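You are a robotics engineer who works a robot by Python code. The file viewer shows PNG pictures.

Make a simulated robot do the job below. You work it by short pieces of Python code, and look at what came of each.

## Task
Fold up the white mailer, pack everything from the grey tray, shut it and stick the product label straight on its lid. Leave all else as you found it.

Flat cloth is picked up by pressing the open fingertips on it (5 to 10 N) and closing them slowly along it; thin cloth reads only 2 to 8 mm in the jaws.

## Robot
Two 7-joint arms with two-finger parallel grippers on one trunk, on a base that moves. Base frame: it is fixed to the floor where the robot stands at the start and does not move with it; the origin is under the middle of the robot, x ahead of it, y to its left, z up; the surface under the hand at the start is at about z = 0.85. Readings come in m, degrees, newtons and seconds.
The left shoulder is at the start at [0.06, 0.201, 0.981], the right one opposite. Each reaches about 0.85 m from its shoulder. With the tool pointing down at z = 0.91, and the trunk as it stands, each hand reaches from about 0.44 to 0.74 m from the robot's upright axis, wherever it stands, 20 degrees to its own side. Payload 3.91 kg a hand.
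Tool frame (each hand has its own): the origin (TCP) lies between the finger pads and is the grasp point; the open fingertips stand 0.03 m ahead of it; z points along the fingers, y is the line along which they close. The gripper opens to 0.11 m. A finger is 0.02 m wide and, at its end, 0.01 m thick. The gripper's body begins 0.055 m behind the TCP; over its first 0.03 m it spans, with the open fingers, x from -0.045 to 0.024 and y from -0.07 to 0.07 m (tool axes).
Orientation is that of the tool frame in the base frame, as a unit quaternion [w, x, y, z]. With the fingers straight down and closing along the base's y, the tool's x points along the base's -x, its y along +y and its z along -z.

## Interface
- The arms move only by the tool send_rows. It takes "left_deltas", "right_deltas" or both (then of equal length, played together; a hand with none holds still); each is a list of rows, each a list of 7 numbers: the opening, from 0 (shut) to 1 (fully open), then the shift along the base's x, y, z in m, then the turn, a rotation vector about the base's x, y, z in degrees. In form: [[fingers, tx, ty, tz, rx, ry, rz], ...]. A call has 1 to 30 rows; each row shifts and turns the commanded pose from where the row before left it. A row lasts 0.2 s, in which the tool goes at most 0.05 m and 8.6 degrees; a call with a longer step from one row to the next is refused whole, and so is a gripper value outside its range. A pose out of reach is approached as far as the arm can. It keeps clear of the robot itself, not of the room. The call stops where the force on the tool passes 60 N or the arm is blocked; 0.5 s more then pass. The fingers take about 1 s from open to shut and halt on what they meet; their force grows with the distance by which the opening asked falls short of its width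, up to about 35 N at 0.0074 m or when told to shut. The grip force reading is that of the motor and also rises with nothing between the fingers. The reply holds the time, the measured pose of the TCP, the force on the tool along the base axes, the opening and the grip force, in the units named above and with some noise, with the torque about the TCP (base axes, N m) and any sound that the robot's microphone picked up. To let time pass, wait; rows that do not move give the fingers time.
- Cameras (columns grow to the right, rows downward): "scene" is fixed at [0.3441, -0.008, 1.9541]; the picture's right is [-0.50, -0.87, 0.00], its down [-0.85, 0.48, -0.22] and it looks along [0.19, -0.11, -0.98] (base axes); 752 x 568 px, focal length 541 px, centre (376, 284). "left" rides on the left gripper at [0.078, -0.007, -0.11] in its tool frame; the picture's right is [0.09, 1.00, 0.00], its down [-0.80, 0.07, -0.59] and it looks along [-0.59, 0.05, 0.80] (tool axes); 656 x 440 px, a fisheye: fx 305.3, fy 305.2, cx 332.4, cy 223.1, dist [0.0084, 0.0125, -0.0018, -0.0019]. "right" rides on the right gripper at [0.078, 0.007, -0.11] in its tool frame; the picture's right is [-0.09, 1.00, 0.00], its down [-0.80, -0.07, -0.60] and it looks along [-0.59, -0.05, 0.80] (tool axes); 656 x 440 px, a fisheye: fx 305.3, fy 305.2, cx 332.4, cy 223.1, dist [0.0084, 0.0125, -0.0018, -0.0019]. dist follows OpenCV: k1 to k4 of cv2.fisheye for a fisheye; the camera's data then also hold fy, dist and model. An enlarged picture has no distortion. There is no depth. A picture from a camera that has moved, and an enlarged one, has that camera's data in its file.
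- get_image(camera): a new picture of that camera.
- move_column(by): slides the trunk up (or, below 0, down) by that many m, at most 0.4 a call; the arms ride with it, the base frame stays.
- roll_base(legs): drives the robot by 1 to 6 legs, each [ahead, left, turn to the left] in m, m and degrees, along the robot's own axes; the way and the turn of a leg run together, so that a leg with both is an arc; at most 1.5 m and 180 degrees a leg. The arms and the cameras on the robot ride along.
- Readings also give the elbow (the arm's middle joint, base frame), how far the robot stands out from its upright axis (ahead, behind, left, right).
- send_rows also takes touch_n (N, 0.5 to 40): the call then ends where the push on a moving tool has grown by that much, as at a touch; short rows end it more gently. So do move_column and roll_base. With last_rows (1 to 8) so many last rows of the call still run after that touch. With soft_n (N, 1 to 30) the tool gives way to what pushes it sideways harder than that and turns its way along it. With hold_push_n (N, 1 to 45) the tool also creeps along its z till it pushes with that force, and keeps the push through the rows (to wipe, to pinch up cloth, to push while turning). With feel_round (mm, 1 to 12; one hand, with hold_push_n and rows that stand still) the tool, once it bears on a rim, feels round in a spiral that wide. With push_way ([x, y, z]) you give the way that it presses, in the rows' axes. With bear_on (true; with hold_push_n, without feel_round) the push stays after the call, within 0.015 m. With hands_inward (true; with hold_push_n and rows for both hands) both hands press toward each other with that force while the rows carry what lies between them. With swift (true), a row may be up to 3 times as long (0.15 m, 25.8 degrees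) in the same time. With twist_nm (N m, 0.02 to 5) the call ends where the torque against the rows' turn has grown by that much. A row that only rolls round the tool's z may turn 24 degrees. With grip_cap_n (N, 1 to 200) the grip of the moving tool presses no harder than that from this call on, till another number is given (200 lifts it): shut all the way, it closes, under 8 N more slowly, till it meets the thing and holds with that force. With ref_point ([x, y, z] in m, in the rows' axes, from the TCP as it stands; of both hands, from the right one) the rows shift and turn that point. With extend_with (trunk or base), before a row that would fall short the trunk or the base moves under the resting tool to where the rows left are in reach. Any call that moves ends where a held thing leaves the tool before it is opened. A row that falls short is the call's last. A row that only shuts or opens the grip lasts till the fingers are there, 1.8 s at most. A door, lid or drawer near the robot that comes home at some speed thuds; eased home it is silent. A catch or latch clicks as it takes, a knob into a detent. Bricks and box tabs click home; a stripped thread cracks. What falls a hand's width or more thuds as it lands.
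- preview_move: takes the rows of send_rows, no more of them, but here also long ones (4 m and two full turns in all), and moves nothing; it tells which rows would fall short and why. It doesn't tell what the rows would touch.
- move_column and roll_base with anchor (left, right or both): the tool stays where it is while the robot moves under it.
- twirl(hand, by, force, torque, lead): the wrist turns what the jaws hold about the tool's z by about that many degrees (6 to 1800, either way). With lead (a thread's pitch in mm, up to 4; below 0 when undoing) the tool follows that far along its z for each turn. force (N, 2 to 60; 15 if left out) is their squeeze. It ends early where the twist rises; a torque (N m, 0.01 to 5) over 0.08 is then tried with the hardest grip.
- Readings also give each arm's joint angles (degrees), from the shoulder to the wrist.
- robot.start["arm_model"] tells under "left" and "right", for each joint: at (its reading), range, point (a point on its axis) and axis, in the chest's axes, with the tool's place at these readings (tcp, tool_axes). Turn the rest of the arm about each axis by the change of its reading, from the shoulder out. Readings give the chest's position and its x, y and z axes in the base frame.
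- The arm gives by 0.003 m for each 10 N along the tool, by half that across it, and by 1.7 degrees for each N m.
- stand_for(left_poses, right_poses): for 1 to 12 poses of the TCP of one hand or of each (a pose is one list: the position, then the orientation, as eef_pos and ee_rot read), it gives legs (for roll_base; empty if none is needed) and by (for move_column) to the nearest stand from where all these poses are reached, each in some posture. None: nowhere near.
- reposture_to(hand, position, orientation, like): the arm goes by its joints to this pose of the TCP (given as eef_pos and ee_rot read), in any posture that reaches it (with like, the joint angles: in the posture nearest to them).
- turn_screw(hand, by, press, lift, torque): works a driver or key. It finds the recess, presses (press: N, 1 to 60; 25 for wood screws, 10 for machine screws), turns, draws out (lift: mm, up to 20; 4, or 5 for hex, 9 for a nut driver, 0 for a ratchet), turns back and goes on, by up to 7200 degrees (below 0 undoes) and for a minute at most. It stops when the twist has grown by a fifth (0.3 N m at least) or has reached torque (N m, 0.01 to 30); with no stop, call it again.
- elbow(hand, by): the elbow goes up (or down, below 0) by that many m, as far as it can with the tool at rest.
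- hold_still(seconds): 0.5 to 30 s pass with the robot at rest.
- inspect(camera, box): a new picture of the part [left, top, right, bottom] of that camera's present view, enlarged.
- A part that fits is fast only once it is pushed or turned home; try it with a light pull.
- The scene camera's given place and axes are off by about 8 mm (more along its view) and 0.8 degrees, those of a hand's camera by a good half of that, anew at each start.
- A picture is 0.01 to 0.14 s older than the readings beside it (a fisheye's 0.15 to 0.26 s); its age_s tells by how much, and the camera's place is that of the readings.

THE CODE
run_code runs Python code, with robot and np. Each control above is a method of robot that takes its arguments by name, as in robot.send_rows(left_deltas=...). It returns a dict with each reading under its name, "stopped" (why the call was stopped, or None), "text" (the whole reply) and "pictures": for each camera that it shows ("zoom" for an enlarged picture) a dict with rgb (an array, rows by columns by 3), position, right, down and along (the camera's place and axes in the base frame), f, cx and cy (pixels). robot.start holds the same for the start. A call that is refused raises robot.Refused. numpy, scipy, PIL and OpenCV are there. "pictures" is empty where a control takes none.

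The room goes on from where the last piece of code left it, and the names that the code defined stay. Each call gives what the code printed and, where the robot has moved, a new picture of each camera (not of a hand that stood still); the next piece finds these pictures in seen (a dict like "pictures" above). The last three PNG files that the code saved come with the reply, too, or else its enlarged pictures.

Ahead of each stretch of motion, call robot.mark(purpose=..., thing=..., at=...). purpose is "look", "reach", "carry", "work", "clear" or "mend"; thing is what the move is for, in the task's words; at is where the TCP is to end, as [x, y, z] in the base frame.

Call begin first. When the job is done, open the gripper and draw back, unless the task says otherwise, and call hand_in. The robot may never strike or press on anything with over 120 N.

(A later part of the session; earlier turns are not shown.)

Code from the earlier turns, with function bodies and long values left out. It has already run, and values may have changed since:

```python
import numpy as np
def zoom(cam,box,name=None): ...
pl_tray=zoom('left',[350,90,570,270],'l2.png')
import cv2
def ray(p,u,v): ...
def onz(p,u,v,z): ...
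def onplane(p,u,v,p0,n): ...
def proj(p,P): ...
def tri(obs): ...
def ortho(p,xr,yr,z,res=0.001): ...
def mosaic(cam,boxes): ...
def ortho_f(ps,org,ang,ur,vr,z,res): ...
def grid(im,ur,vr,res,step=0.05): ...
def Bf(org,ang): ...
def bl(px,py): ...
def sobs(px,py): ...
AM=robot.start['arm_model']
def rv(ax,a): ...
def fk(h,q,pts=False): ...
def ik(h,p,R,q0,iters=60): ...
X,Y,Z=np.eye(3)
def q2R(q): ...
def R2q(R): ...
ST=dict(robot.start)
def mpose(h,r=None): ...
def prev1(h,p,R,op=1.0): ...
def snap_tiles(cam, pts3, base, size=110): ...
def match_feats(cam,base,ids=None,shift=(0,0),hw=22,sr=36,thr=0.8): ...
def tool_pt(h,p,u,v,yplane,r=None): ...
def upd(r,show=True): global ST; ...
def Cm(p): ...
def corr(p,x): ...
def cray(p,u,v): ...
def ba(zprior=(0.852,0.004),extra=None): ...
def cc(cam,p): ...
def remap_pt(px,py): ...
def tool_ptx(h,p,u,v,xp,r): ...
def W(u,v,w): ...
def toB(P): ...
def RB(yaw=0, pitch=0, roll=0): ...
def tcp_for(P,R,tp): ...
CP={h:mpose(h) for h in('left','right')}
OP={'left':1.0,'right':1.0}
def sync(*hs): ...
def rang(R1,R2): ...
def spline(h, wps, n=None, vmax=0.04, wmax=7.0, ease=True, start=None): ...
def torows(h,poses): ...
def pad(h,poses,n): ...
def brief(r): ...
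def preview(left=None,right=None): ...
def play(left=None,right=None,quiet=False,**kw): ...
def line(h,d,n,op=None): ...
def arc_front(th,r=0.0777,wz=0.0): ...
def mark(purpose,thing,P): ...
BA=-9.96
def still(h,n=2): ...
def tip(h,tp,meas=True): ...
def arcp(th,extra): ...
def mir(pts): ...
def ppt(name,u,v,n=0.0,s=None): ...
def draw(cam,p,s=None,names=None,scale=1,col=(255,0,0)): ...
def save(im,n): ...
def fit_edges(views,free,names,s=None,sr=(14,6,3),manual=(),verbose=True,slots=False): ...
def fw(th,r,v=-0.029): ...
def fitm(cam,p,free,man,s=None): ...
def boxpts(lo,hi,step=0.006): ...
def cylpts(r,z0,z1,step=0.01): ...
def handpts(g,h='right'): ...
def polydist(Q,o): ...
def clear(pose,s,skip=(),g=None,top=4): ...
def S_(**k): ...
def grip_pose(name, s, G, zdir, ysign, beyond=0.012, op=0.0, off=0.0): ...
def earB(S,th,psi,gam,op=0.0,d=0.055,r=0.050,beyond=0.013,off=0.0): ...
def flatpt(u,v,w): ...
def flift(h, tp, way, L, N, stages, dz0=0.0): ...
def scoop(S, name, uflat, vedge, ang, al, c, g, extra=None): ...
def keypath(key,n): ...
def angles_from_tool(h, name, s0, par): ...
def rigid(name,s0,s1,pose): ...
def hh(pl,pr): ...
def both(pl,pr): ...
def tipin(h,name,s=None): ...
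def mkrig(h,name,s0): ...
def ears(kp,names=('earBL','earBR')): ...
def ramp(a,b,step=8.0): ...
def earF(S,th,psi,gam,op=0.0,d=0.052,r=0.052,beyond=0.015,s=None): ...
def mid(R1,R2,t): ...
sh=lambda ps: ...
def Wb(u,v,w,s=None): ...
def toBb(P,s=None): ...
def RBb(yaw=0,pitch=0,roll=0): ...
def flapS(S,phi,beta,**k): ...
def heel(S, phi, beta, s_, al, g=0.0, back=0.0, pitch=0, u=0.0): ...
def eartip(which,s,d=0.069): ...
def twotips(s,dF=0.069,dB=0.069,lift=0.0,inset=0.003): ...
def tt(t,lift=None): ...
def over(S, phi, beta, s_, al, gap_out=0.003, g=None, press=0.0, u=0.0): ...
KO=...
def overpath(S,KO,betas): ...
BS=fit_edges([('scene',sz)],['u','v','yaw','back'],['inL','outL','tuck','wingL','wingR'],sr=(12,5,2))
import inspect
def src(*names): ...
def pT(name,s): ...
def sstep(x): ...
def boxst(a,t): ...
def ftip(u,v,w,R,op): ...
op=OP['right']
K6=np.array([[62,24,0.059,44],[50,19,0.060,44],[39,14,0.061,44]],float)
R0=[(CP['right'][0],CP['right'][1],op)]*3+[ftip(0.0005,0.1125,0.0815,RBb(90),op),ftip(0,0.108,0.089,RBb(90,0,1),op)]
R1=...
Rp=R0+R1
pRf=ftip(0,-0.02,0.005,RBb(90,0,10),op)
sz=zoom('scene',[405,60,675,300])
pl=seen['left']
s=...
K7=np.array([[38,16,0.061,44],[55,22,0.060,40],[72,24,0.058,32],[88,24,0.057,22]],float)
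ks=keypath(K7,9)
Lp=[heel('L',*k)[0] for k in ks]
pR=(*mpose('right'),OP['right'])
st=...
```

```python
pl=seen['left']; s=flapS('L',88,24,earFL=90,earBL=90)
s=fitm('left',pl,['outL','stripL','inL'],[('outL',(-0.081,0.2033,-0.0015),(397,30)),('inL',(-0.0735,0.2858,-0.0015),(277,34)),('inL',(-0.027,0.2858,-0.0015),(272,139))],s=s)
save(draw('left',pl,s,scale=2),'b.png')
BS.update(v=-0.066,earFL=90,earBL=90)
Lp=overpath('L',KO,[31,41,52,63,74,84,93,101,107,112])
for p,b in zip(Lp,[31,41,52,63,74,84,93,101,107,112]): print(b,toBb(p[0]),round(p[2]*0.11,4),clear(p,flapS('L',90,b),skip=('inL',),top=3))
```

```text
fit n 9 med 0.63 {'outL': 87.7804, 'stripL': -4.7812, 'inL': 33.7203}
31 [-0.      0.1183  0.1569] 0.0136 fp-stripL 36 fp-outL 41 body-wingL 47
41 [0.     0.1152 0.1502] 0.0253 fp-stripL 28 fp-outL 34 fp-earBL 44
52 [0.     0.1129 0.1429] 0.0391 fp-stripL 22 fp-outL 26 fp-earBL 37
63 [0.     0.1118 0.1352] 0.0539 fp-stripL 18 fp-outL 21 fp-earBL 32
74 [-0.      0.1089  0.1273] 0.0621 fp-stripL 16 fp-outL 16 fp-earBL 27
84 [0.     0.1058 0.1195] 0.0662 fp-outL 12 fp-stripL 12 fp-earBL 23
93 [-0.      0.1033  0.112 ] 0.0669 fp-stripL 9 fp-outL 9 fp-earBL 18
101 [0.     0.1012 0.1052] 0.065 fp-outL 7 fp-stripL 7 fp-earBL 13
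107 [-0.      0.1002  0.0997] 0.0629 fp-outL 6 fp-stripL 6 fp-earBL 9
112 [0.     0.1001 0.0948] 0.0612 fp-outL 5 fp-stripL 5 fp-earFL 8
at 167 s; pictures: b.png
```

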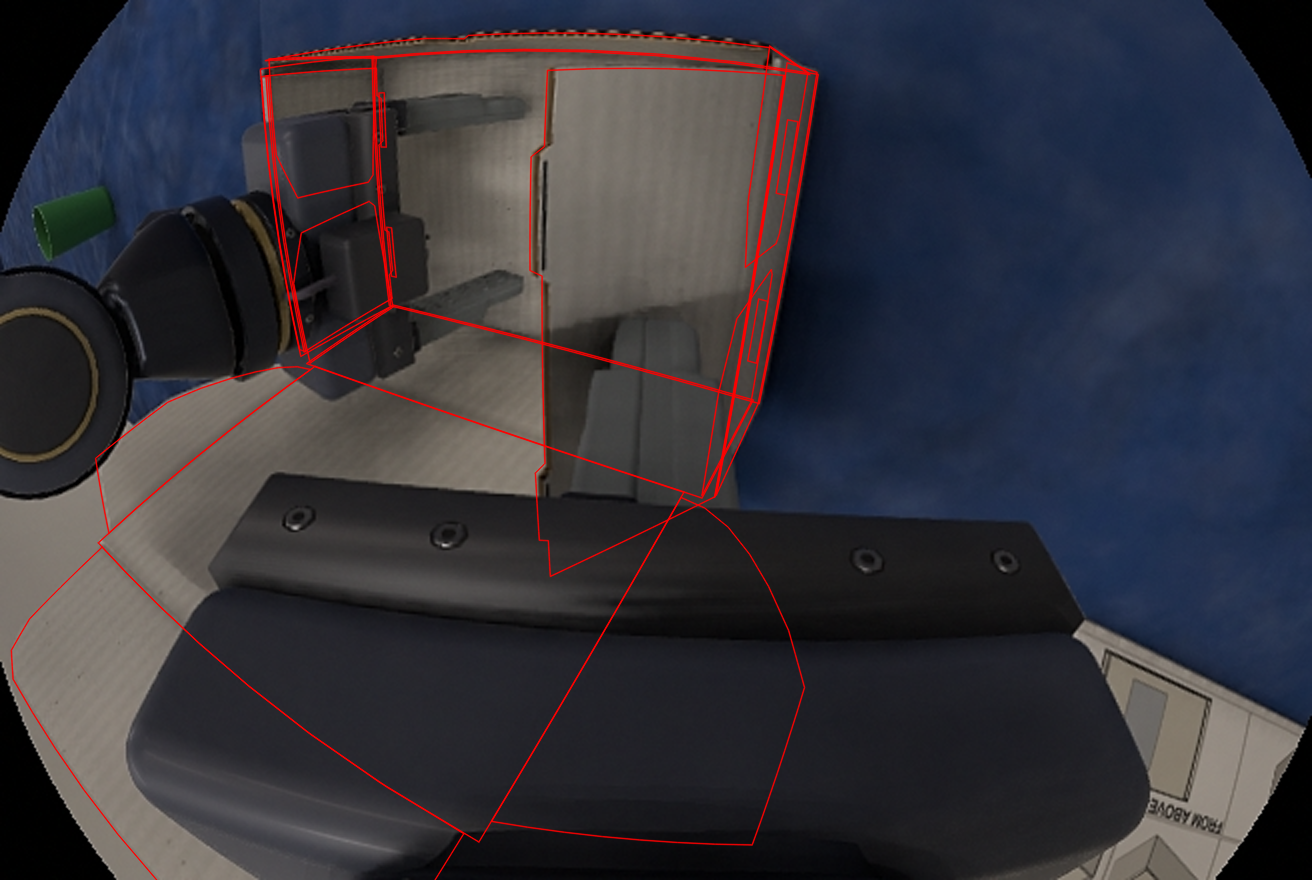

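```python
sync('left')
Lp=overpath('L',KO,[34,43,53,63,74,84,93,101,107,112])
if preview(Lp):
    mark('work','left inner wall of the mailer',Lp[-1][0])
    r=play(Lp+[Lp[-1]])
pl=r['pictures'].get('left') if r.get('pictures') else None
```

```text
preview 10 every row is in reach
t 169.1 stopped None
 left B[0.049  0.0324 0.0937] F[0.8 0.7 2.6] w 0.0612 g 0.1 err [ 0.1 -1.7 -1.1] 0.2deg
 right B[ 0.0486 -0.093   0.0354] F[-2.5 -0.7  9.9] w 0.0837 g 0.1 err [-0.4 -3.8 -2.1] 0.2deg 
  >> left joints allow a turn about the tool's z of: [220.0, -160.0]
at 169 s; pictures: scene, left
```

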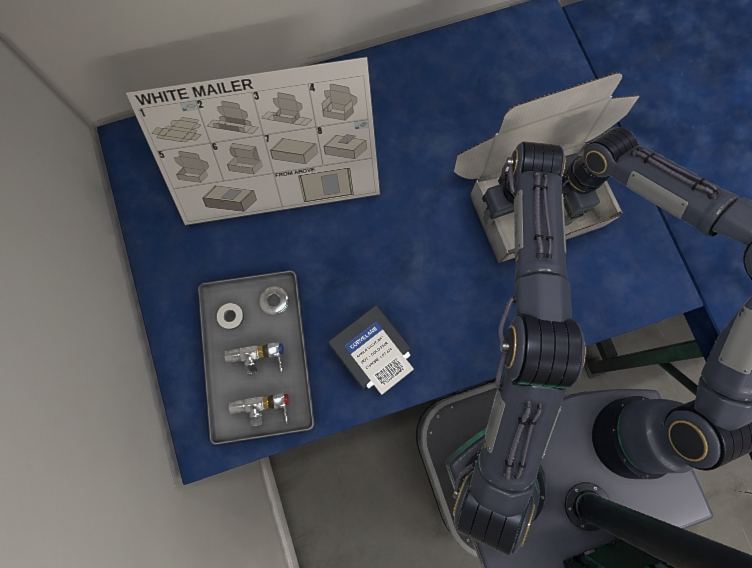

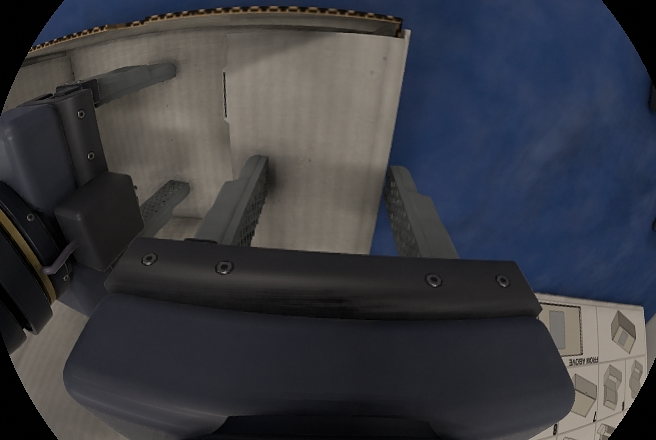

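```python
bs=[118,126,134,142,150,157,162,165]
Lp=overpath('L',KO,bs)
for p,b in zip(Lp,bs): print(b,toBb(p[0]),round(p[2]*0.11,4))
mark('work','left inner wall of the mailer',Lp[-1][0])
r=play(Lp+[Lp[-1]]*2)
print(ST['left_mean force'])
```

```text
118 [-0.      0.1004  0.089 ] 0.0589
126 [-0.      0.1016  0.0814] 0.0553
134 [-0.      0.1033  0.0743] 0.0509
142 [-0.      0.1056  0.0677] 0.0455
150 [-0.      0.1084  0.0618] 0.0392
157 [-0.      0.1111  0.0572] 0.033
162 [-0.      0.1132  0.0543] 0.028
165 [0.     0.1145 0.0528] 0.025
t 171.2 stopped None
 left B[0.0491 0.0459 0.0537] F[ 1.7 -1.6  7.8] w 0.0266 g 6.2 err [ 0.2 -2.6  0.9] 0.4deg
 right B[ 0.0486 -0.0931  0.0354] F[-1.6 -0.2 13.7] w 0.0837 g 0.0 err [-0.4 -3.9 -2.1] 0.1deg 
  >> left joints allow a turn about the tool's z of: [220.0, -170.0]
[1.79, -1.37, 8.52]
at 171 s; pictures: scene, left
```

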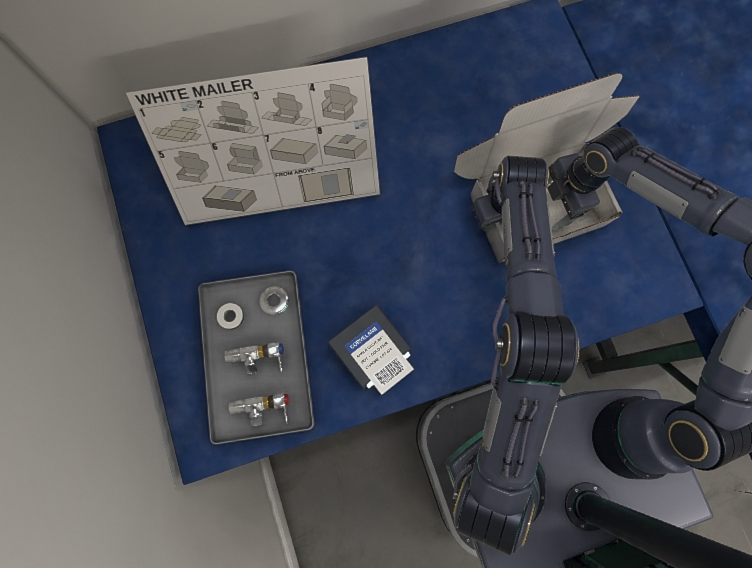

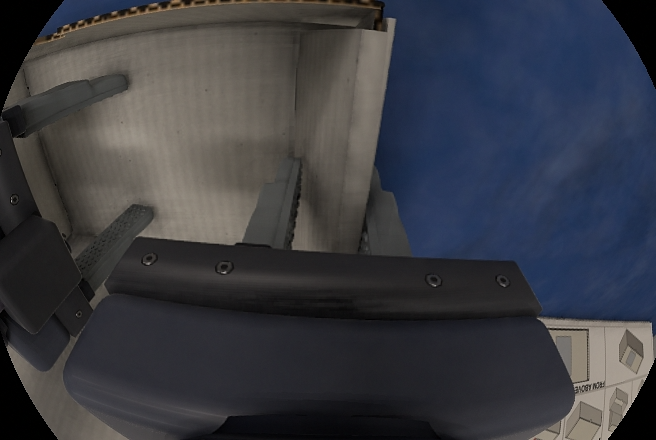

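```python
R_=RBb()
Lp=[(Wb(0,0.1155,0.0565),R_,0.025/0.11),(Wb(0,0.1175,0.0575),R_,0.021/0.11),(Wb(0,0.1195,0.0582),R_,0.016/0.11),(Wb(0,0.1213,0.0587),R_,0.011/0.11),(Wb(0,0.1228,0.059),R_,0.006/0.11),(Wb(0,0.123,0.059),R_,0.0)]
mark('work','left inner wall of the mailer',Lp[-1][0])
r=play(Lp+[Lp[-1]]*2)
print(ST['left_mean force'],toBb(ST['left_eef_pos']))
```

```text
t 173.3 stopped None
 left B[0.048  0.0555 0.0582] F[ 3.6 -0.3  1.9] w 0.0089 g 30.8 err [-0.8 -1.5 -0.8] 0.2deg
 right B[ 0.0487 -0.0932  0.0354] F[-2.8 -0.5 10.3] w 0.0838 g 0.1 err [-0.3 -4.  -2.1] 0.2deg 
  >> left joints allow a turn about the tool's z of: [220.0, -170.0]
[3.79, -1.0, 1.97] [-0.0008  0.1215  0.0582]
at 173 s; pictures: scene, left
```

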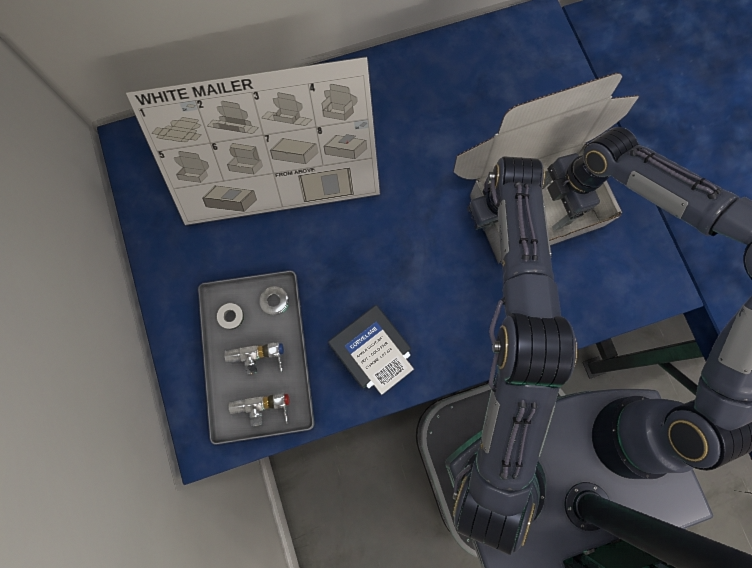

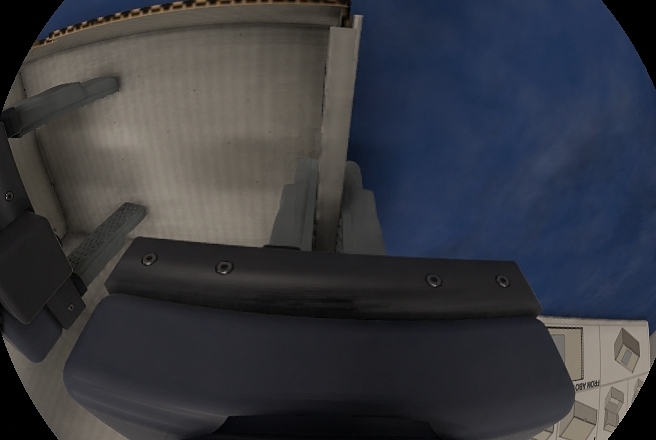

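```python
Lp=still('left',2)+line('left',[0,0,-0.012],5)
mark('work','tabs of the left inner wall',Lp[-1][0])
r=play(Lp+[Lp[-1]]*2,grip_cap_n=10)
print(ST['left_mean force'],toBb(ST['left_eef_pos']))
```

```text
t 175.3 stopped None
 left B[0.0477 0.0541 0.0514] F[-0.7  1.9 12. ] w 0.0096 g 10.5 err [-1.2 -2.9  4.4] 0.5deg
 right B[ 0.0487 -0.0932  0.0354] F[-1.2 -0.5  9.5] w 0.0838 g 0.1 err [-0.3 -4.  -2.1] 0.2deg 
  >> left joints allow a turn about the tool's z of: [220.0, -170.0] | heard: click, click
[1.02, 1.78, 11.98] [-0.0012  0.1201  0.0514]
at 175 s; pictures: scene, left
```

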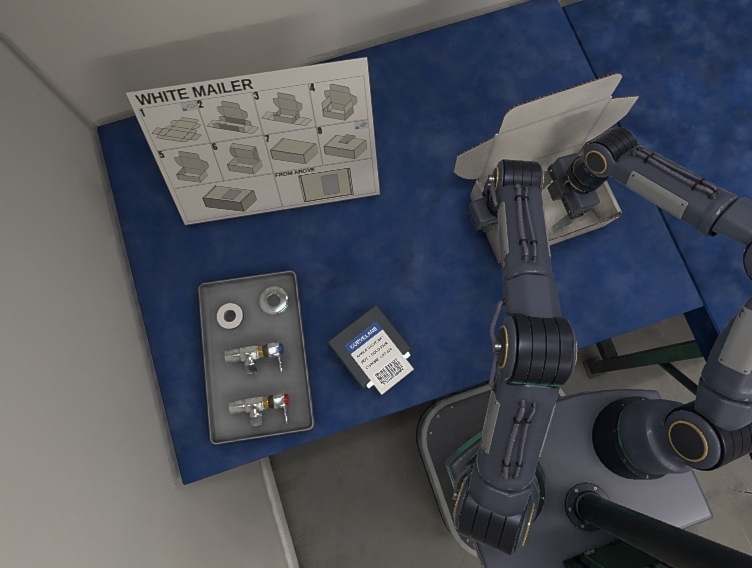

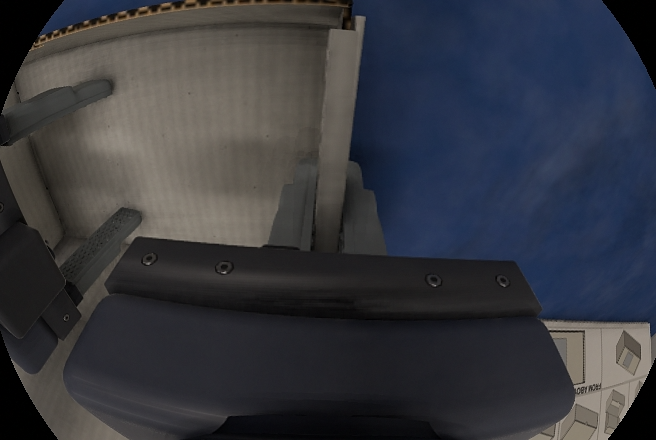

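```python
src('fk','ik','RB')
am=robot.start['arm_model']
for h in am:
    print(h,{k:v for k,v in am[h].items() if k!='joints'} if isinstance(am[h],dict) else '')
    for j in (am[h]['joints'] if isinstance(am[h],dict) and 'joints' in am[h] else []): print(j)
print({k:v for k,v in ST.items() if 'chest' in k or 'trunk' in k or 'robot' in k or 'stands' in k})
zt1=zoom('scene',[200,272,310,345],'a.png'); zt2=zoom('scene',[205,332,315,440],'b.png'); zl=zoom('scene',[320,298,425,402],'c.png')
```

```text
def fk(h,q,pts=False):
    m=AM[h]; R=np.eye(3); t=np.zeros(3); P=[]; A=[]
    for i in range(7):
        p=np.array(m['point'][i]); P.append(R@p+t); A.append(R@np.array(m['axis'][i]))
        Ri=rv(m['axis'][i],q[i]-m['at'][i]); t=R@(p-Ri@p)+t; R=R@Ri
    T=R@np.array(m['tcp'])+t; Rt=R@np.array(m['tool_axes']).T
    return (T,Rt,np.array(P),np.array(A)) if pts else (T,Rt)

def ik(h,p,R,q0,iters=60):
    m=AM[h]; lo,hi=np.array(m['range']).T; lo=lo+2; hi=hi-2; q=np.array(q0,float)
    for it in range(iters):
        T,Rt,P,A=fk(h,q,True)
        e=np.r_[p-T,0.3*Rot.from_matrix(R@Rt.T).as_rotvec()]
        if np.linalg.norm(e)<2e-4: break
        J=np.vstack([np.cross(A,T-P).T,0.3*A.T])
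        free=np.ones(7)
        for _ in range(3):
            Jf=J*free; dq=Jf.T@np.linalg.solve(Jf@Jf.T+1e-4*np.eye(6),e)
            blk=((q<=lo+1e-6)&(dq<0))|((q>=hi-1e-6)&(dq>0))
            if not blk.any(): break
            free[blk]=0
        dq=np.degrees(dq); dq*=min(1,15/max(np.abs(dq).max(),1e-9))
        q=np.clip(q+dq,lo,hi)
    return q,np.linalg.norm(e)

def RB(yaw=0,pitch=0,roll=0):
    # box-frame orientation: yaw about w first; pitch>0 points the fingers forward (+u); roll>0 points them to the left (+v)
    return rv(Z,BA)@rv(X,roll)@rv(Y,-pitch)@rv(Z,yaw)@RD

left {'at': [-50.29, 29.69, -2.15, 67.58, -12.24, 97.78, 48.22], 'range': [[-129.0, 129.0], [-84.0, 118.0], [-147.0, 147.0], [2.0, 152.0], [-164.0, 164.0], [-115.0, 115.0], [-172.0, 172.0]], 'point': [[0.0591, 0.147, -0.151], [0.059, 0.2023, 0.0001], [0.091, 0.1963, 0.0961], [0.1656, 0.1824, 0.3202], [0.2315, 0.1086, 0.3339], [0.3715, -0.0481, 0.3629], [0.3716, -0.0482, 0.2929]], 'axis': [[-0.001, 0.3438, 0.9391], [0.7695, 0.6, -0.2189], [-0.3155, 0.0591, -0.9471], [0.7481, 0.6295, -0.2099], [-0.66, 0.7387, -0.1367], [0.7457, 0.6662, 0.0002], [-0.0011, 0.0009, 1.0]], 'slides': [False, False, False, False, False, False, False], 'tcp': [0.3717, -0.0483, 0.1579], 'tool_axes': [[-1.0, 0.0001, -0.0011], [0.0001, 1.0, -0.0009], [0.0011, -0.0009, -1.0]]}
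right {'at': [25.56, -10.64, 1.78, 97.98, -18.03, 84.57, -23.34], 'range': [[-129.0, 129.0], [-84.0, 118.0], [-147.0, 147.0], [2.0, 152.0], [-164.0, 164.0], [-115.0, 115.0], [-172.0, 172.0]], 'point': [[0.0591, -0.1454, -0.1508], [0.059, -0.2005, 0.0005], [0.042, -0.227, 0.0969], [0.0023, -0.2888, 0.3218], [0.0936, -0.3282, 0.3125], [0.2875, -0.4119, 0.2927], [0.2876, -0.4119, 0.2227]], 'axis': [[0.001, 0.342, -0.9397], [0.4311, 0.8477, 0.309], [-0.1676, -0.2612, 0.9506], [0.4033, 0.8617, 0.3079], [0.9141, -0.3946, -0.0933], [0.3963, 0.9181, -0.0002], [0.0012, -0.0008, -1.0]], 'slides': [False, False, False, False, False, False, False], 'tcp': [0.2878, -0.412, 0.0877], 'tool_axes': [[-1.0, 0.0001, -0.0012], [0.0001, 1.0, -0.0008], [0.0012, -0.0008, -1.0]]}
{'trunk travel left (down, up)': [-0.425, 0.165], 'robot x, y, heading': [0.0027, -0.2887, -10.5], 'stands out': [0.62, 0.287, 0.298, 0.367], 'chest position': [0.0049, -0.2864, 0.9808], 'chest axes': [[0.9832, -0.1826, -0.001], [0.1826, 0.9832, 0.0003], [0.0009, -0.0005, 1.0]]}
at 175 s; pictures: a.png, b.png, c.png
```

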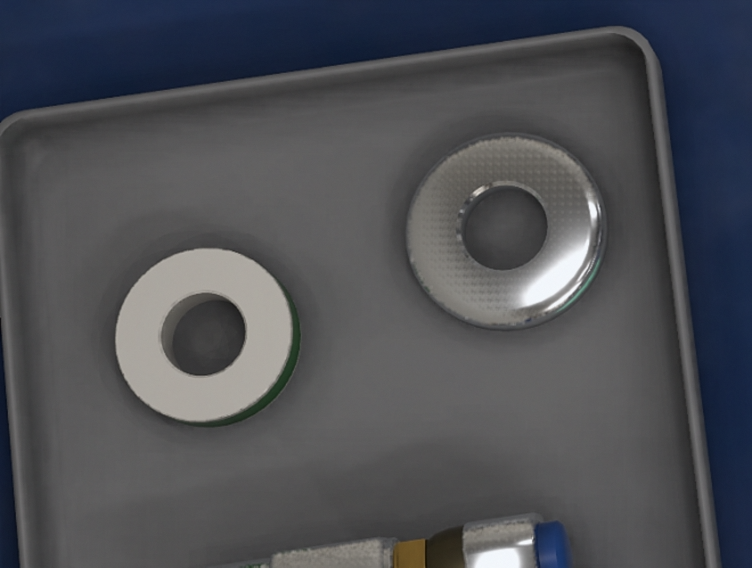

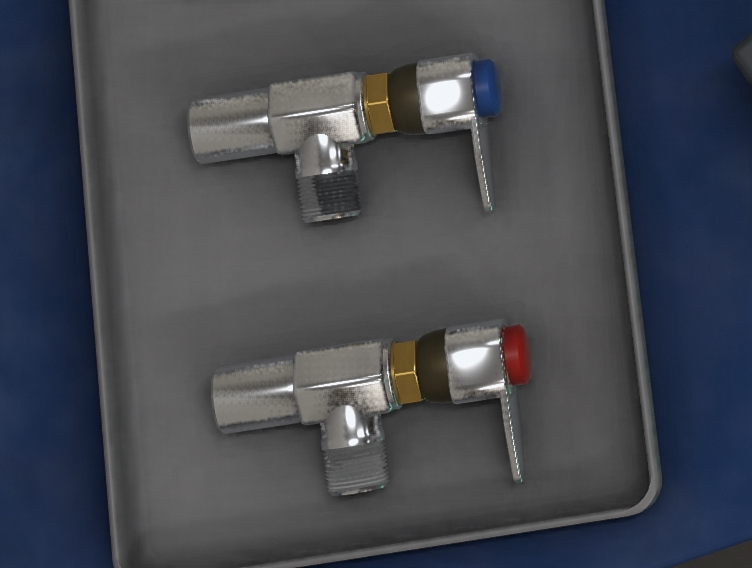

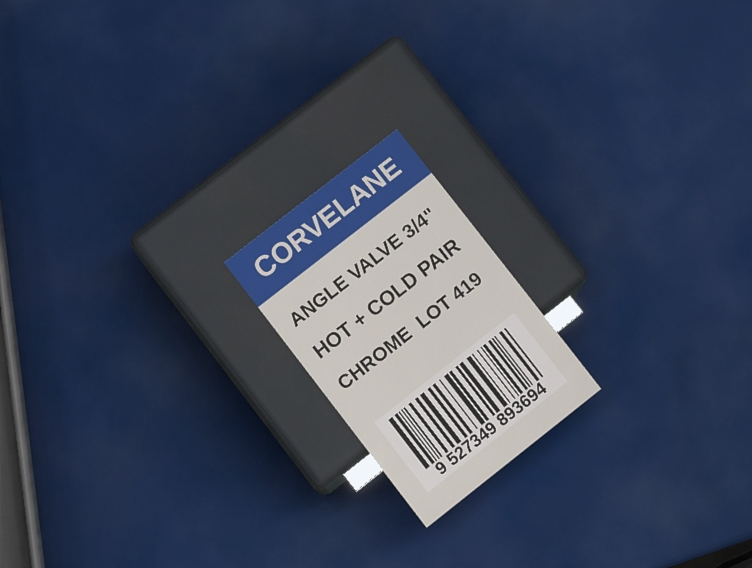

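```python
q1=cc('scene',zt1); q2=cc('scene',zt2)
print('tape top centre',onz(q1,204,335,0.872),'dia',np.linalg.norm(onz(q1,116,340,0.872)-onz(q1,292,330,0.872)))
print('rosette',onz(q1,506,231,0.86),'dia',np.linalg.norm(onz(q1,406,235,0.856)-onz(q1,606,227,0.856)))
for nm,pts in dict(blue=[(192,131),(270,122),(362,106),(388,102),(420,98),(472,91),(499,88),(330,220),(490,211),(297,175),(356,170)],red=[(214,401),(295,391),(388,375),(416,371),(448,366),(503,358),(529,355),(358,492),(519,482),(322,445),(384,440)]).items():
    print(nm,[np.round(onz(q2,*p,0.867)[:2],4).tolist() for p in pts])
print('hub dia',np.linalg.norm(onz(q2,445,57,0.867)-onz(q2,450,132,0.867)),'body',np.linalg.norm(onz(q2,230,95,0.867)-onz(q2,236,160,0.867)),'hex',np.linalg.norm(onz(q2,375,74,0.867)-onz(q2,380,133,0.867)))
print(pl_tray['position'],pl_tray['rgb'].shape)
save(cv2.resize(pl_tray['rgb'],None,fx=2,fy=2,interpolation=cv2.INTER_CUBIC),'a.png')
im=ortho_f([cc('scene',zt1),cc('scene',zt2)],(0,0),0,(0.38,0.74),(-0.02,0.32),0.865,0.0004); save(grid(im,(0.38,0.74),(-0.02,0.32),0.0004),'b.png')
```

```text
tape top centre [0.6438 0.1596 0.872 ] dia 0.051790340884256124
rosette [0.6317 0.0685 0.86  ] dia 0.06020848042073787
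blue [[0.5752, 0.2046], [0.5639, 0.1773], [0.5524, 0.1442], [0.549, 0.1349], [0.5445, 0.1236], [0.5372, 0.1051], [0.5333, 0.0956], [0.5199, 0.1737], [0.4936, 0.1196], [0.541, 0.1771], [0.5319, 0.1568]]
red [[0.4811, 0.2405], [0.4698, 0.2127], [0.4582, 0.18], [0.4544, 0.1702], [0.4503, 0.159], [0.4429, 0.1398], [0.4392, 0.1309], [0.4258, 0.2084], [0.4001, 0.1549], [0.4474, 0.2125], [0.4378, 0.1917]]
hub dia 0.028627888295079323 body 0.024809346115751425 hex 0.022549405324721994
[ 0.2957 -0.057   1.2462] (656, 656, 3)
at 175 s; pictures: a.png, b.png
```

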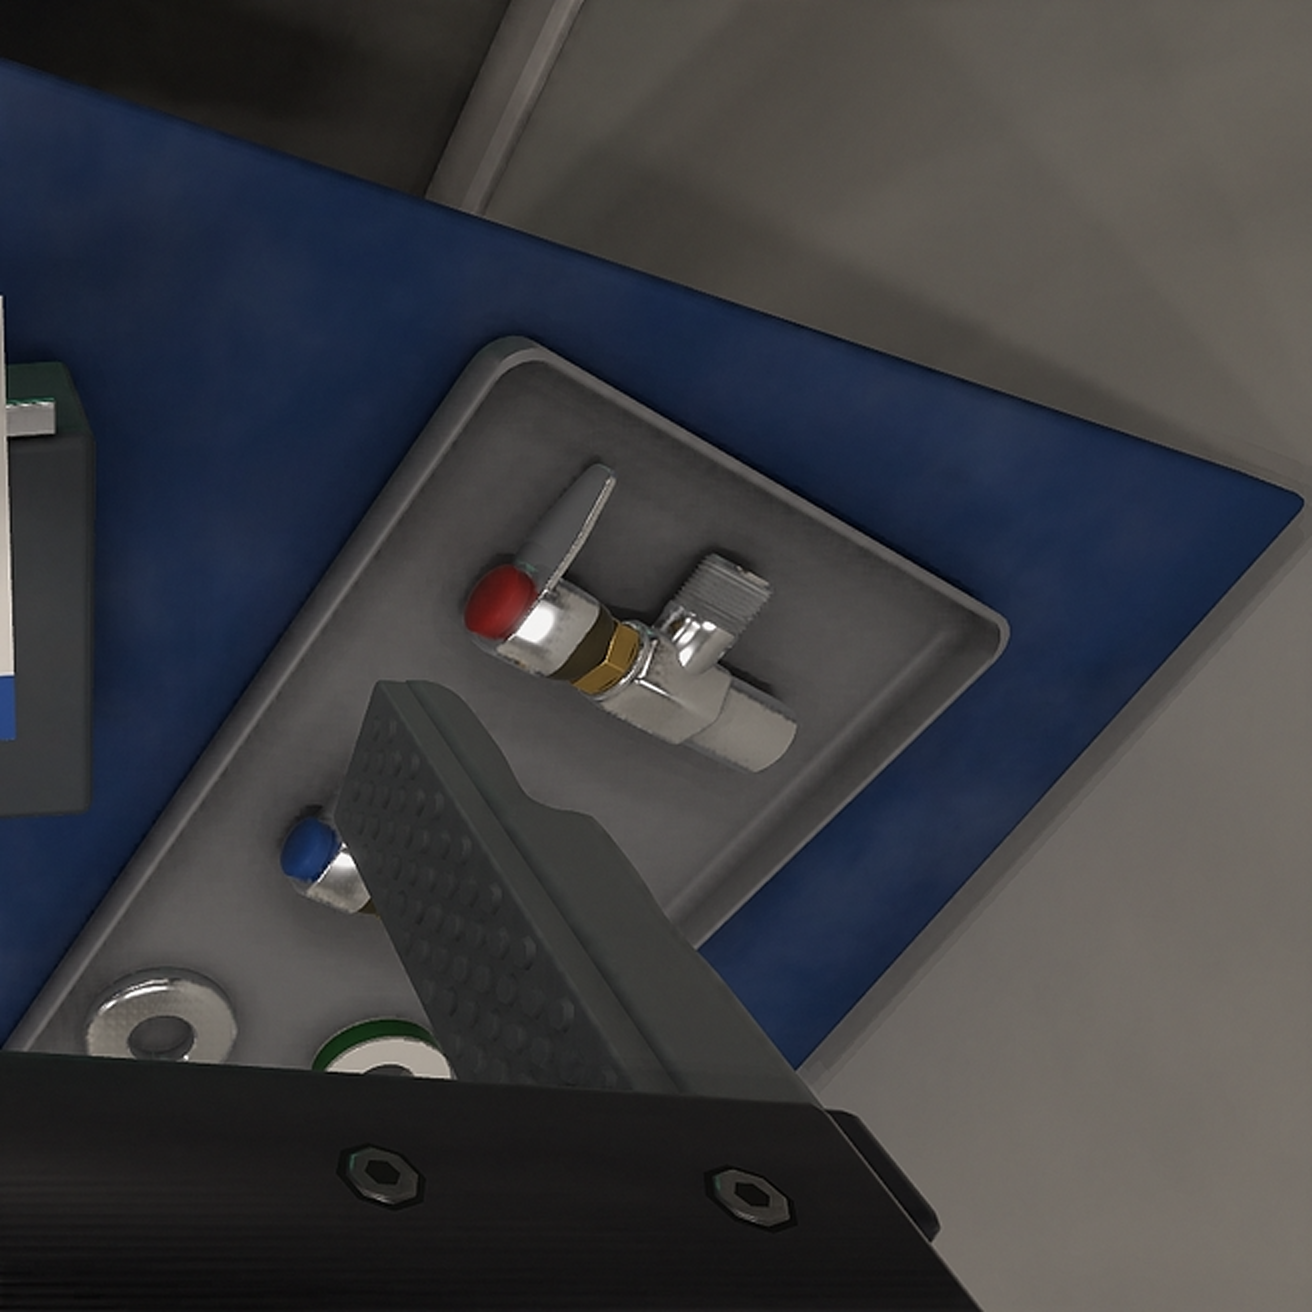

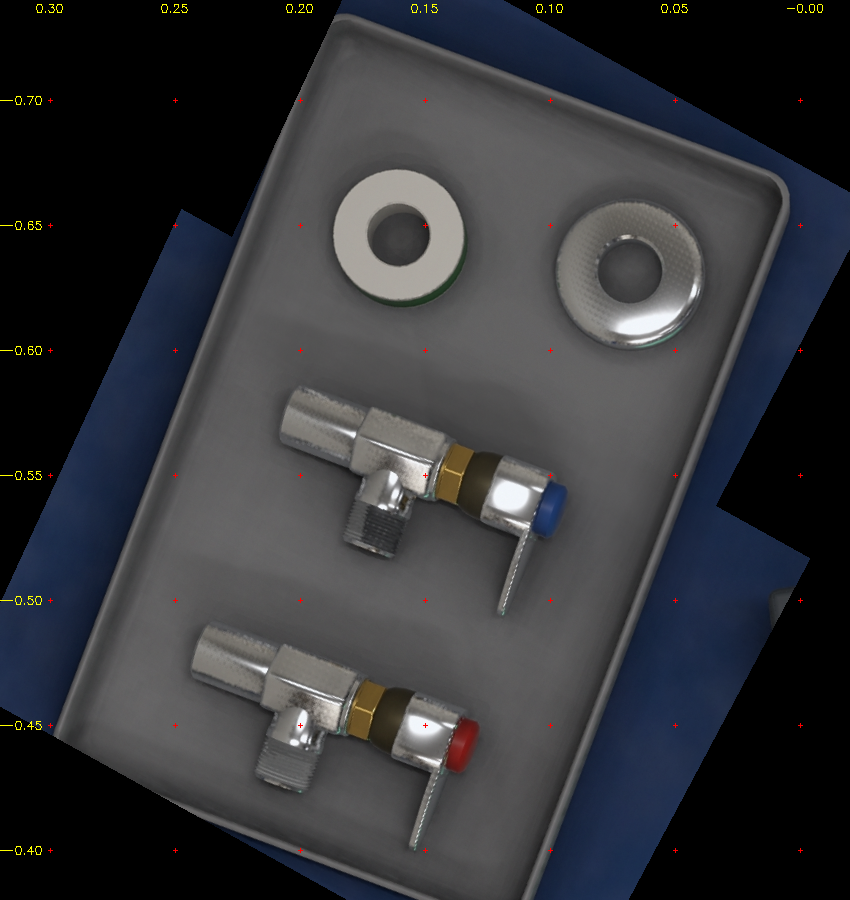

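```python
qt=cc('left',pl_tray); h2=lambda x,y:((x+0.5)/2-0.5,(y+0.5)/2-0.5)
for nm,(q,a),b in [('lever tip',(q2,(519,482)),(603,467)),('cap',(q2,(528,355)),(490,604)),('rosette hole',(q1,(504,226)),(161,1037)),('rim corner',(q2,(655,503)),(503,345)),('outlet top',(q2,(357,493)),(745,566))]:
    print(nm,tri([(q,*a),(qt,*h2(*b))]))
for z in (0.865,0.87,0.875): print(z,np.linalg.norm(onz(qt,*h2(385,1036),z)[:2]-onz(q1,204,335,z)[:2]),np.linalg.norm(onz(qt,*h2(388,1066),z)[:2]-onz(q1,204,335,z)[:2]))
print('tape side',onz(q1,204,335,0.872),[ (z,np.round(proj(q1,[0.6438,0.1596,z]),1)) for z in (0.872,0.86,0.854)])
CH0=np.array(ST['chest position']); CHR=np.array(ST['chest axes']).T
QS={'left':np.array(ST['left_joint angles']),'right':np.array(ST['right_joint angles'])}
def chain(h,poses,q0,dB=(0,0,0),verbose=False,seeds=0):
    c=CH0+rv(Z,BA)@np.array(dB,float); best=None; rng=np.random.default_rng(0); lo,hi=np.array(AM[h]['range']).T
    for k in range(seeds+1):
        q=np.array(q0,float) if k==0 else np.clip(np.array(q0)+rng.normal(0,50,7),lo+5,hi-5); out=[]; errs=[]
        for p,R,_ in poses:
            q,e=ik(h,CHR.T@(p-c),CHR.T@R,q); out.append(q); errs.append(e)
        if best is None or max(errs)<best[0]-1e-3: best=(max(errs),out,errs)
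        if best[0]<1e-3: break
    if verbose:
        for q,e in zip(best[1],best[2]): print(np.round(q),round(e,4),toB(CHR@fk(h,q,True)[2][3]+c))
    return best
def wingpose(S,st,ang,G,beyond=0.004,op=0.0):
    sg=1 if S=='L' else -1; a=np.radians(ang)
    return grip_pose('wing'+S,(0.158+G[0],sg*(0.113+G[1])),(-np.cos(a),-sg*np.sin(a)),sg,st,beyond=beyond,op=op)
BS.update(outL=90,stripL=90,inL=90,earFL=90,earBL=90)
BSk=dict(BS)
for bu in (0.049,0.02,-0.01):
  for bv in (-0.066,0.0):
    BS.update(u=bu,v=bv)
    sts=[S_(wingL=w,wingR=w) for w in (0,20,45,70,91)]+[S_(wingL=91,wingR=91,lid=l) for l in (15,30,42,52)]
    for up in (0,0.15):
        a=chain('left',[wingpose('L',s,45,(0.105,0.05)) for s in sts],QS['left'],(0,0,up)); b=chain('right',[wingpose('R',s,20,(0.115,0.042)) for s in sts],QS['right'],(0,0,up))
        print(bu,bv,up,'L',np.round(np.array(a[2])*1000).astype(int),'R',np.round(np.array(b[2])*1000).astype(int))
BS.update(BSk)
```

```text
lever tip (array([0.4006, 0.1557, 0.8614]), [0.0002, 0.0002])
cap (array([0.4389, 0.1297, 0.8766]), [0.0004, 0.0004])
rosette hole (array([0.6333, 0.069 , 0.859 ]), [0.0006, 0.0006])
rim corner (array([0.3698, 0.1149, 0.8616]), [0.0007, 0.0007])
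outlet top (array([0.4258, 0.2097, 0.8629]), [0.0002, 0.0002])
0.865 0.026516009751133503 0.01048738018762411
0.87 0.029688504289179386 0.013659679298806899
0.875 0.03290266623121147 0.016997844218442516
tape side [0.6438 0.1596 0.872 ] [(0.872, array([204.1, 335.1])), (0.86, array([214.5, 341.8])), (0.854, array([219.6, 345.1]))]
Traceback (most recent call last):
  File "code79", line 9, in pT
    R,t=pT(par,s); Ri=rv(ax,s[name]); h=np.array([*hp,0.]); return R@Ri,R@(h-Ri@h)+t
        ~~^^^^^^^
  File "code79", line 9, in pT
    R,t=pT(par,s); Ri=rv(ax,s[name]); h=np.array([*hp,0.]); return R@Ri,R@(h-Ri@h)+t
        ~~^^^^^^^
  File "code79", line 9, in pT
    R,t=pT(par,s); Ri=rv(ax,s[name]); h=np.array([*hp,0.]); return R@Ri,R@(h-Ri@h)+t
        ~~^^^^^^^
  File "code79", line 5, in pT
    R=rv(Z,BA+s['yaw']); t=W(s['u'],s['v'],s['w'])
              ~^^^^^^^
TypeError: tuple indices must be integers or slices, not str
at 175 s; pictures: none, as the robot has not moved
```

```python
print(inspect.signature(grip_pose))
def wingpose(S,st,ang,G,beyond=0.004,op=0.0):
    sg=1 if S=='L' else -1; a=np.radians(ang)
    return grip_pose(name='wing'+S,G=(0.158+G[0],sg*(0.113+G[1])),zdir=(-np.cos(a),-sg*np.sin(a)),ysign=sg,s=st,beyond=beyond,op=op)
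BS.update(BSk)
for bu in (0.049,0.01,-0.03):
  for bv in (-0.066,0.0):
    BS.update(u=bu,v=bv)
    sts=[S_(wingL=w,wingR=w) for w in (0,20,45,70,91)]+[S_(wingL=91,wingR=91,lid=l) for l in (15,30,42,52)]
    for up in (0,0.15):
        a=chain('left',[wingpose('L',s,45,(0.105,0.05)) for s in sts],QS['left'],(0,0,up)); b=chain('right',[wingpose('R',s,20,(0.115,0.042)) for s in sts],QS['right'],(0,0,up))
        print(bu,bv,up,'L',np.round(np.array(a[2])*1000).astype(int),'R',np.round(np.array(b[2])*1000).astype(int))
BS.update(BSk)
```

```text
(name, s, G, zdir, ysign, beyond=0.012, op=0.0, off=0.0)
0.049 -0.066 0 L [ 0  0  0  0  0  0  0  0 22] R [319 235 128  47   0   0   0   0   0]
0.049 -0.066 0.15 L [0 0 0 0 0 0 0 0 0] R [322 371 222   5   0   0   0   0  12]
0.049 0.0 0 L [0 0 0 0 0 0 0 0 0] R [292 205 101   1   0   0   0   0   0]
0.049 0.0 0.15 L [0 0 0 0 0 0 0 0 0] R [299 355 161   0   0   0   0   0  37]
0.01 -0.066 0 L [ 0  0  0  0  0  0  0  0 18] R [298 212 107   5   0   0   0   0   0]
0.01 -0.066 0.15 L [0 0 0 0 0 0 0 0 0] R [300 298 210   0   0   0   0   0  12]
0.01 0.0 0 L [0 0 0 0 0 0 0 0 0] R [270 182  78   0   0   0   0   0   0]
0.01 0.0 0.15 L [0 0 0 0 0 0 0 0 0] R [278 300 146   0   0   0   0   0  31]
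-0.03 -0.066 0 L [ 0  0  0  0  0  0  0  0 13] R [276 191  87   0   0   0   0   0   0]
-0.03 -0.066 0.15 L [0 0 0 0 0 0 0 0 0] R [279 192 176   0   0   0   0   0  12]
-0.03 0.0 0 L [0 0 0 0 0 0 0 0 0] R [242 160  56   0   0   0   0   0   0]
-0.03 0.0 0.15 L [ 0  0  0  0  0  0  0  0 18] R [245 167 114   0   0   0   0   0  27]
at 175 s; pictures: none, as the robot has not moved
```

```python
print(QS)
qR0=np.array([-7,35,-9,84,-17,62,70.]); 
for bu,bv,up in [(0.049,-0.066,0),(0.049,-0.066,0.15),(0.02,-0.02,0.15)]:
    BS.update(u=bu,v=bv)
    sts=[S_(wingL=w,wingR=w) for w in (0,20,45,70,91)]+[S_(wingL=91,wingR=91,lid=l) for l in (15,30,42,52)]
    print('==',bu,bv,up)
    PL=[wingpose('L',s,45,(0.105,0.05)) for s in sts]; PR=[wingpose('R',s,20,(0.115,0.042)) for s in sts]
    a=chain('left',PL,QS['left'],(0,0,up),verbose=True); print(); b=chain('right',PR,qR0,(0,0,up),verbose=True)
for p,q,s in zip(PL,PR,sts): print(toBb(p[0]),np.round(p[1][:,2]@rv(Z,BA),2),np.round(p[1][:,0]@rv(Z,BA),2),clear(p,s,skip=('wingL',),g=0.003,top=3),'|',np.round(q[1][:,0]@rv(Z,BA),2),clear(q,s,skip=('wingR',),g=0.003,top=3),hh(p,q))
BS.update(BSk)
```

```text
{'left': array([-36.8,  56.8, -22.6,  63.2,   0. ,  69.7,  23.4]), 'right': array([  2.1,  43.8,  12.6,  75.7, -21.1,  64.2, -73.7])}
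== 0.049 -0.066 0
[-10.  64. -16.  17.  40.  99. 102.] 0.0001 [-0.1515  0.2704  0.2878]
[-20.  45. -22.  55.  38.  71. 107.] 0.0 [-0.2274  0.274   0.3844]
[-37.  36. -32.  75.  33.  47. 130.] 0.0 [-0.2944  0.2514  0.4299]
[-60.  40. -52.  82.  23.  36. 166.] 0.0 [-0.3415  0.1789  0.4376]
[ -73.   81. -105.   77.   70.   63.  170.] 0.0001 [-0.3555 -0.0122  0.2915]
[ -85.   86. -103.   96.   82.   44.  160.] 0.0 [-0.4227 -0.0392  0.2657]
[-93.  94. -96. 110. 111.  26. 139.] 0.0001 [-0.4701 -0.0543  0.2258]
[-96. 113. -97. 117. 139.  25. 130.] 0.0 [-0.4865 -0.0662  0.1138]
[-99. 116. -90. 117. 162.  17. 113.] 0.0216 [-0.5042 -0.0623  0.0947]

[  5.  59.  -1.   8.   0. 113.  85.] 0.0426 [-0.1684 -0.2202  0.2883]
[  5.  59.  -1.   5.   0. 113. 104.] 0.0099 [-0.1674 -0.218   0.2876]
[  0.  42.  -5.  36.  -1.  92. 129.] 0.0 [-0.2276 -0.2221  0.3651]
[ -8.  35. -12.  51.  -5.  80. 156.] 0.0 [-0.2621 -0.2031  0.4   ]
[-30.  40. -49.  55.  12.  76. 170.] 0.0 [-0.2654 -0.1206  0.4108]
[-45.  27. -56.  84.   8.  47. 170.] 0.0002 [-0.3453 -0.1343  0.451 ]
[-57.  19. -64. 106.   5.  19. 170.] 0.0 [-0.3963 -0.1582  0.4632]
[-54.  14. -59. 120.   3.  -6. 168.] 0.0001 [-0.4076 -0.1842  0.462 ]
[-33.  14. -39. 129.  -2. -28. 170.] 0.0 [-0.3881 -0.2058  0.4545]
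== 0.049 -0.066 0.15
[ -8.  66. -18.  41.  42.  81.  84.] 0.0 [-0.1465  0.2731  0.4277]
[-15.  52. -20.  68.  46.  56.  90.] 0.0001 [-0.1926  0.2718  0.4989]
[-28.  45. -25.  88.  53.  29. 104.] 0.0001 [-0.2412  0.2455  0.5449]
[-52.  51. -44.  95.  55.  16. 135.] 0.0 [-0.2901  0.149   0.5527]
[-71.  75. -73.  89.  60.  30. 170.] 0.0 [-0.3481  0.0092  0.4704]
[-67.  61. -46. 104.  66. -13. 154.] 0.0 [-0.338   0.0703  0.5295]
[-58.  63. -28. 112.  49. -48. 170.] 0.0 [-0.2942  0.0821  0.5145]
[-44.  70. -11. 113.  43. -78. 169.] 0.0 [-0.2252  0.1008  0.4675]
[-37.  79.  -6. 109.  37. -96. 170.] 0.0 [-0.188   0.1002  0.4092]

[ 10.  72.  -6.   4.   5. 108.  81.] 0.0023 [-0.1379 -0.2215  0.359 ]
[ 7. 55. -8. 39.  6. 84. 97.] 0.0 [-0.1827 -0.2349  0.454 ]
[  1.  45. -14.  60.   6.  67. 121.] 0.0 [-0.2187 -0.2212  0.5065]
[-10.  41. -23.  71.   5.  55. 149.] 0.0 [-0.239  -0.1886  0.5354]
[-24.  44. -39.  75.   9.  51. 170.] 0.0 [-0.2415 -0.1311  0.5434]
[-28.  34. -39.  98.   9.  22. 167.] 0.0 [-0.2884 -0.1484  0.575 ]
[-17.  28. -25. 116.   9.  -9. 162.] 0.0 [-0.3025 -0.1938  0.5768]
[ -3.  32. -13. 126.  -1. -36. 166.] 0.0001 [-0.279  -0.2261  0.5545]
[  3.  41. -11. 130.  -8. -60. 168.] 0.0 [-0.2362 -0.2357  0.5178]
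== 0.02 -0.02 0.15
[ -7.  58. -20.  53.  43.  80.  77.] 0.0 [-0.1651  0.2954  0.4595]
[-13.  47. -23.  77.  48.  57.  82.] 0.0 [-0.2114  0.2933  0.5182]
[-25.  38. -27.  96.  56.  30.  95.] 0.0001 [-0.2607  0.2743  0.5602]
[-48.  42. -41. 104.  60.  11. 121.] 0.0 [-0.3002  0.1968  0.5746]
[-72.  66. -70. 101.  62.  22. 159.] 0.0 [-0.3566  0.0407  0.5111]
[-58.  49. -35. 115.  54. -25. 155.] 0.0 [-0.3176  0.1414  0.5639]
[-49.  56. -20. 123.  42. -59. 170.] 0.0 [-0.2674  0.1355  0.5311]
[-34.  67.  -5. 123.  35. -89. 169.] 0.0 [-0.195   0.1499  0.4664]
[ -28.   78.   -1.  119.   30. -107.  170.] 0.0 [-0.1602  0.1451  0.4004]

[ 4. 57. -6. 38.  5. 90. 83.] 0.0001 [-0.1741 -0.2185  0.4492]
[  1.  47. -10.  56.   7.  75. 100.] 0.0 [-0.2076 -0.2192  0.4951]
[ -6.  40. -17.  71.   7.  60. 124.] 0.0 [-0.2408 -0.2014  0.5337]
[-18.  37. -27.  81.   5.  50. 153.] 0.0 [-0.2606 -0.1662  0.5559]
[-36.  44. -49.  83.  16.  49. 170.] 0.0001 [-0.2646 -0.0868  0.5567]
[-42.  35. -49. 105.  17.  20. 167.] 0.0 [-0.3095 -0.1047  0.5851]
[-32.  29. -34. 123.  16. -13. 163.] 0.0 [-0.3147 -0.1531  0.5881]
[-19.  34. -22. 132.   6. -42. 169.] 0.0001 [-0.2775 -0.1731  0.5662]
[ -8.  44. -14. 136.   2. -67. 170.] 0.0 [-0.2234 -0.1871  0.5216]
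[0.096  0.1814 0.2024] [-0.05 -0.71 -0.7 ] [ 0.06 -0.71  0.7 ] fp-lid 39 fm-lid 39 body-wingL 47 | [0.02 0.94 0.34] fm-lid 30 fp-lid 30 cam-tuck 42 272
[0.0727 0.1773 0.2042] [ 0.19 -0.66 -0.72] [ 0.3  -0.66  0.69] fp-lid 39 fm-lid 39 body-wingL 47 | [0.34 0.88 0.32] fp-lid 30 fm-lid 30 cam-tuck 41 254
[0.0478 0.1614 0.2062] [ 0.45 -0.5  -0.74] [ 0.56 -0.5   0.67] fm-lid 39 fp-lid 39 body-wingL 47 | [0.69 0.67 0.29] fp-lid 30 fm-lid 30 cam-tuck 39 230
[0.0319 0.1364 0.2074] [ 0.61 -0.24 -0.76] [ 0.72 -0.24  0.65] fm-lid 39 fp-lid 39 body-wingL 47 | [0.91 0.33 0.27] fp-lid 30 fm-lid 30 cam-tuck 36 173
[0.0278 0.1118 0.2077] [ 0.65  0.02 -0.76] [0.76 0.02 0.65] fp-lid 38 fm-lid 39 body-wingL 47 | [ 0.96 -0.01  0.27] fm-lid 30 fp-lid 30 cam-tuck 32 111
[-0.0034  0.1118  0.1882] [ 0.82  0.02 -0.57] [0.57 0.02 0.82] fp-lid 38 fm-lid 39 body-wingL 47 | [ 0.86 -0.01  0.51] fm-lid 30 fp-lid 30 cam-tuck 32 111
[-0.0285  0.1118  0.1613] [ 0.94  0.02 -0.33] [0.33 0.01 0.94] fp-lid 38 fm-lid 39 body-wingL 47 | [ 0.7  -0.01  0.71] fm-lid 30 fp-lid 30 cam-tuck 32 111
[-0.0431  0.1118  0.1356] [ 0.99  0.02 -0.13] [0.13 0.01 0.99] body-front 25 body-earFL 27 body-outL 28 | [ 0.54 -0.01  0.84] fm-lid 30 fp-lid 30 cam-tuck 32 111
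[-0.0509  0.1118  0.1123] [1.   0.02 0.04] [-0.04  0.01  1.  ] body-front 16 fm-outL 18 fm-stripL 18 | [ 0.38 -0.01  0.92] fm-lid 30 fp-lid 30 cam-tuck 32 111
at 175 s; pictures: none, as the robot has not moved
```

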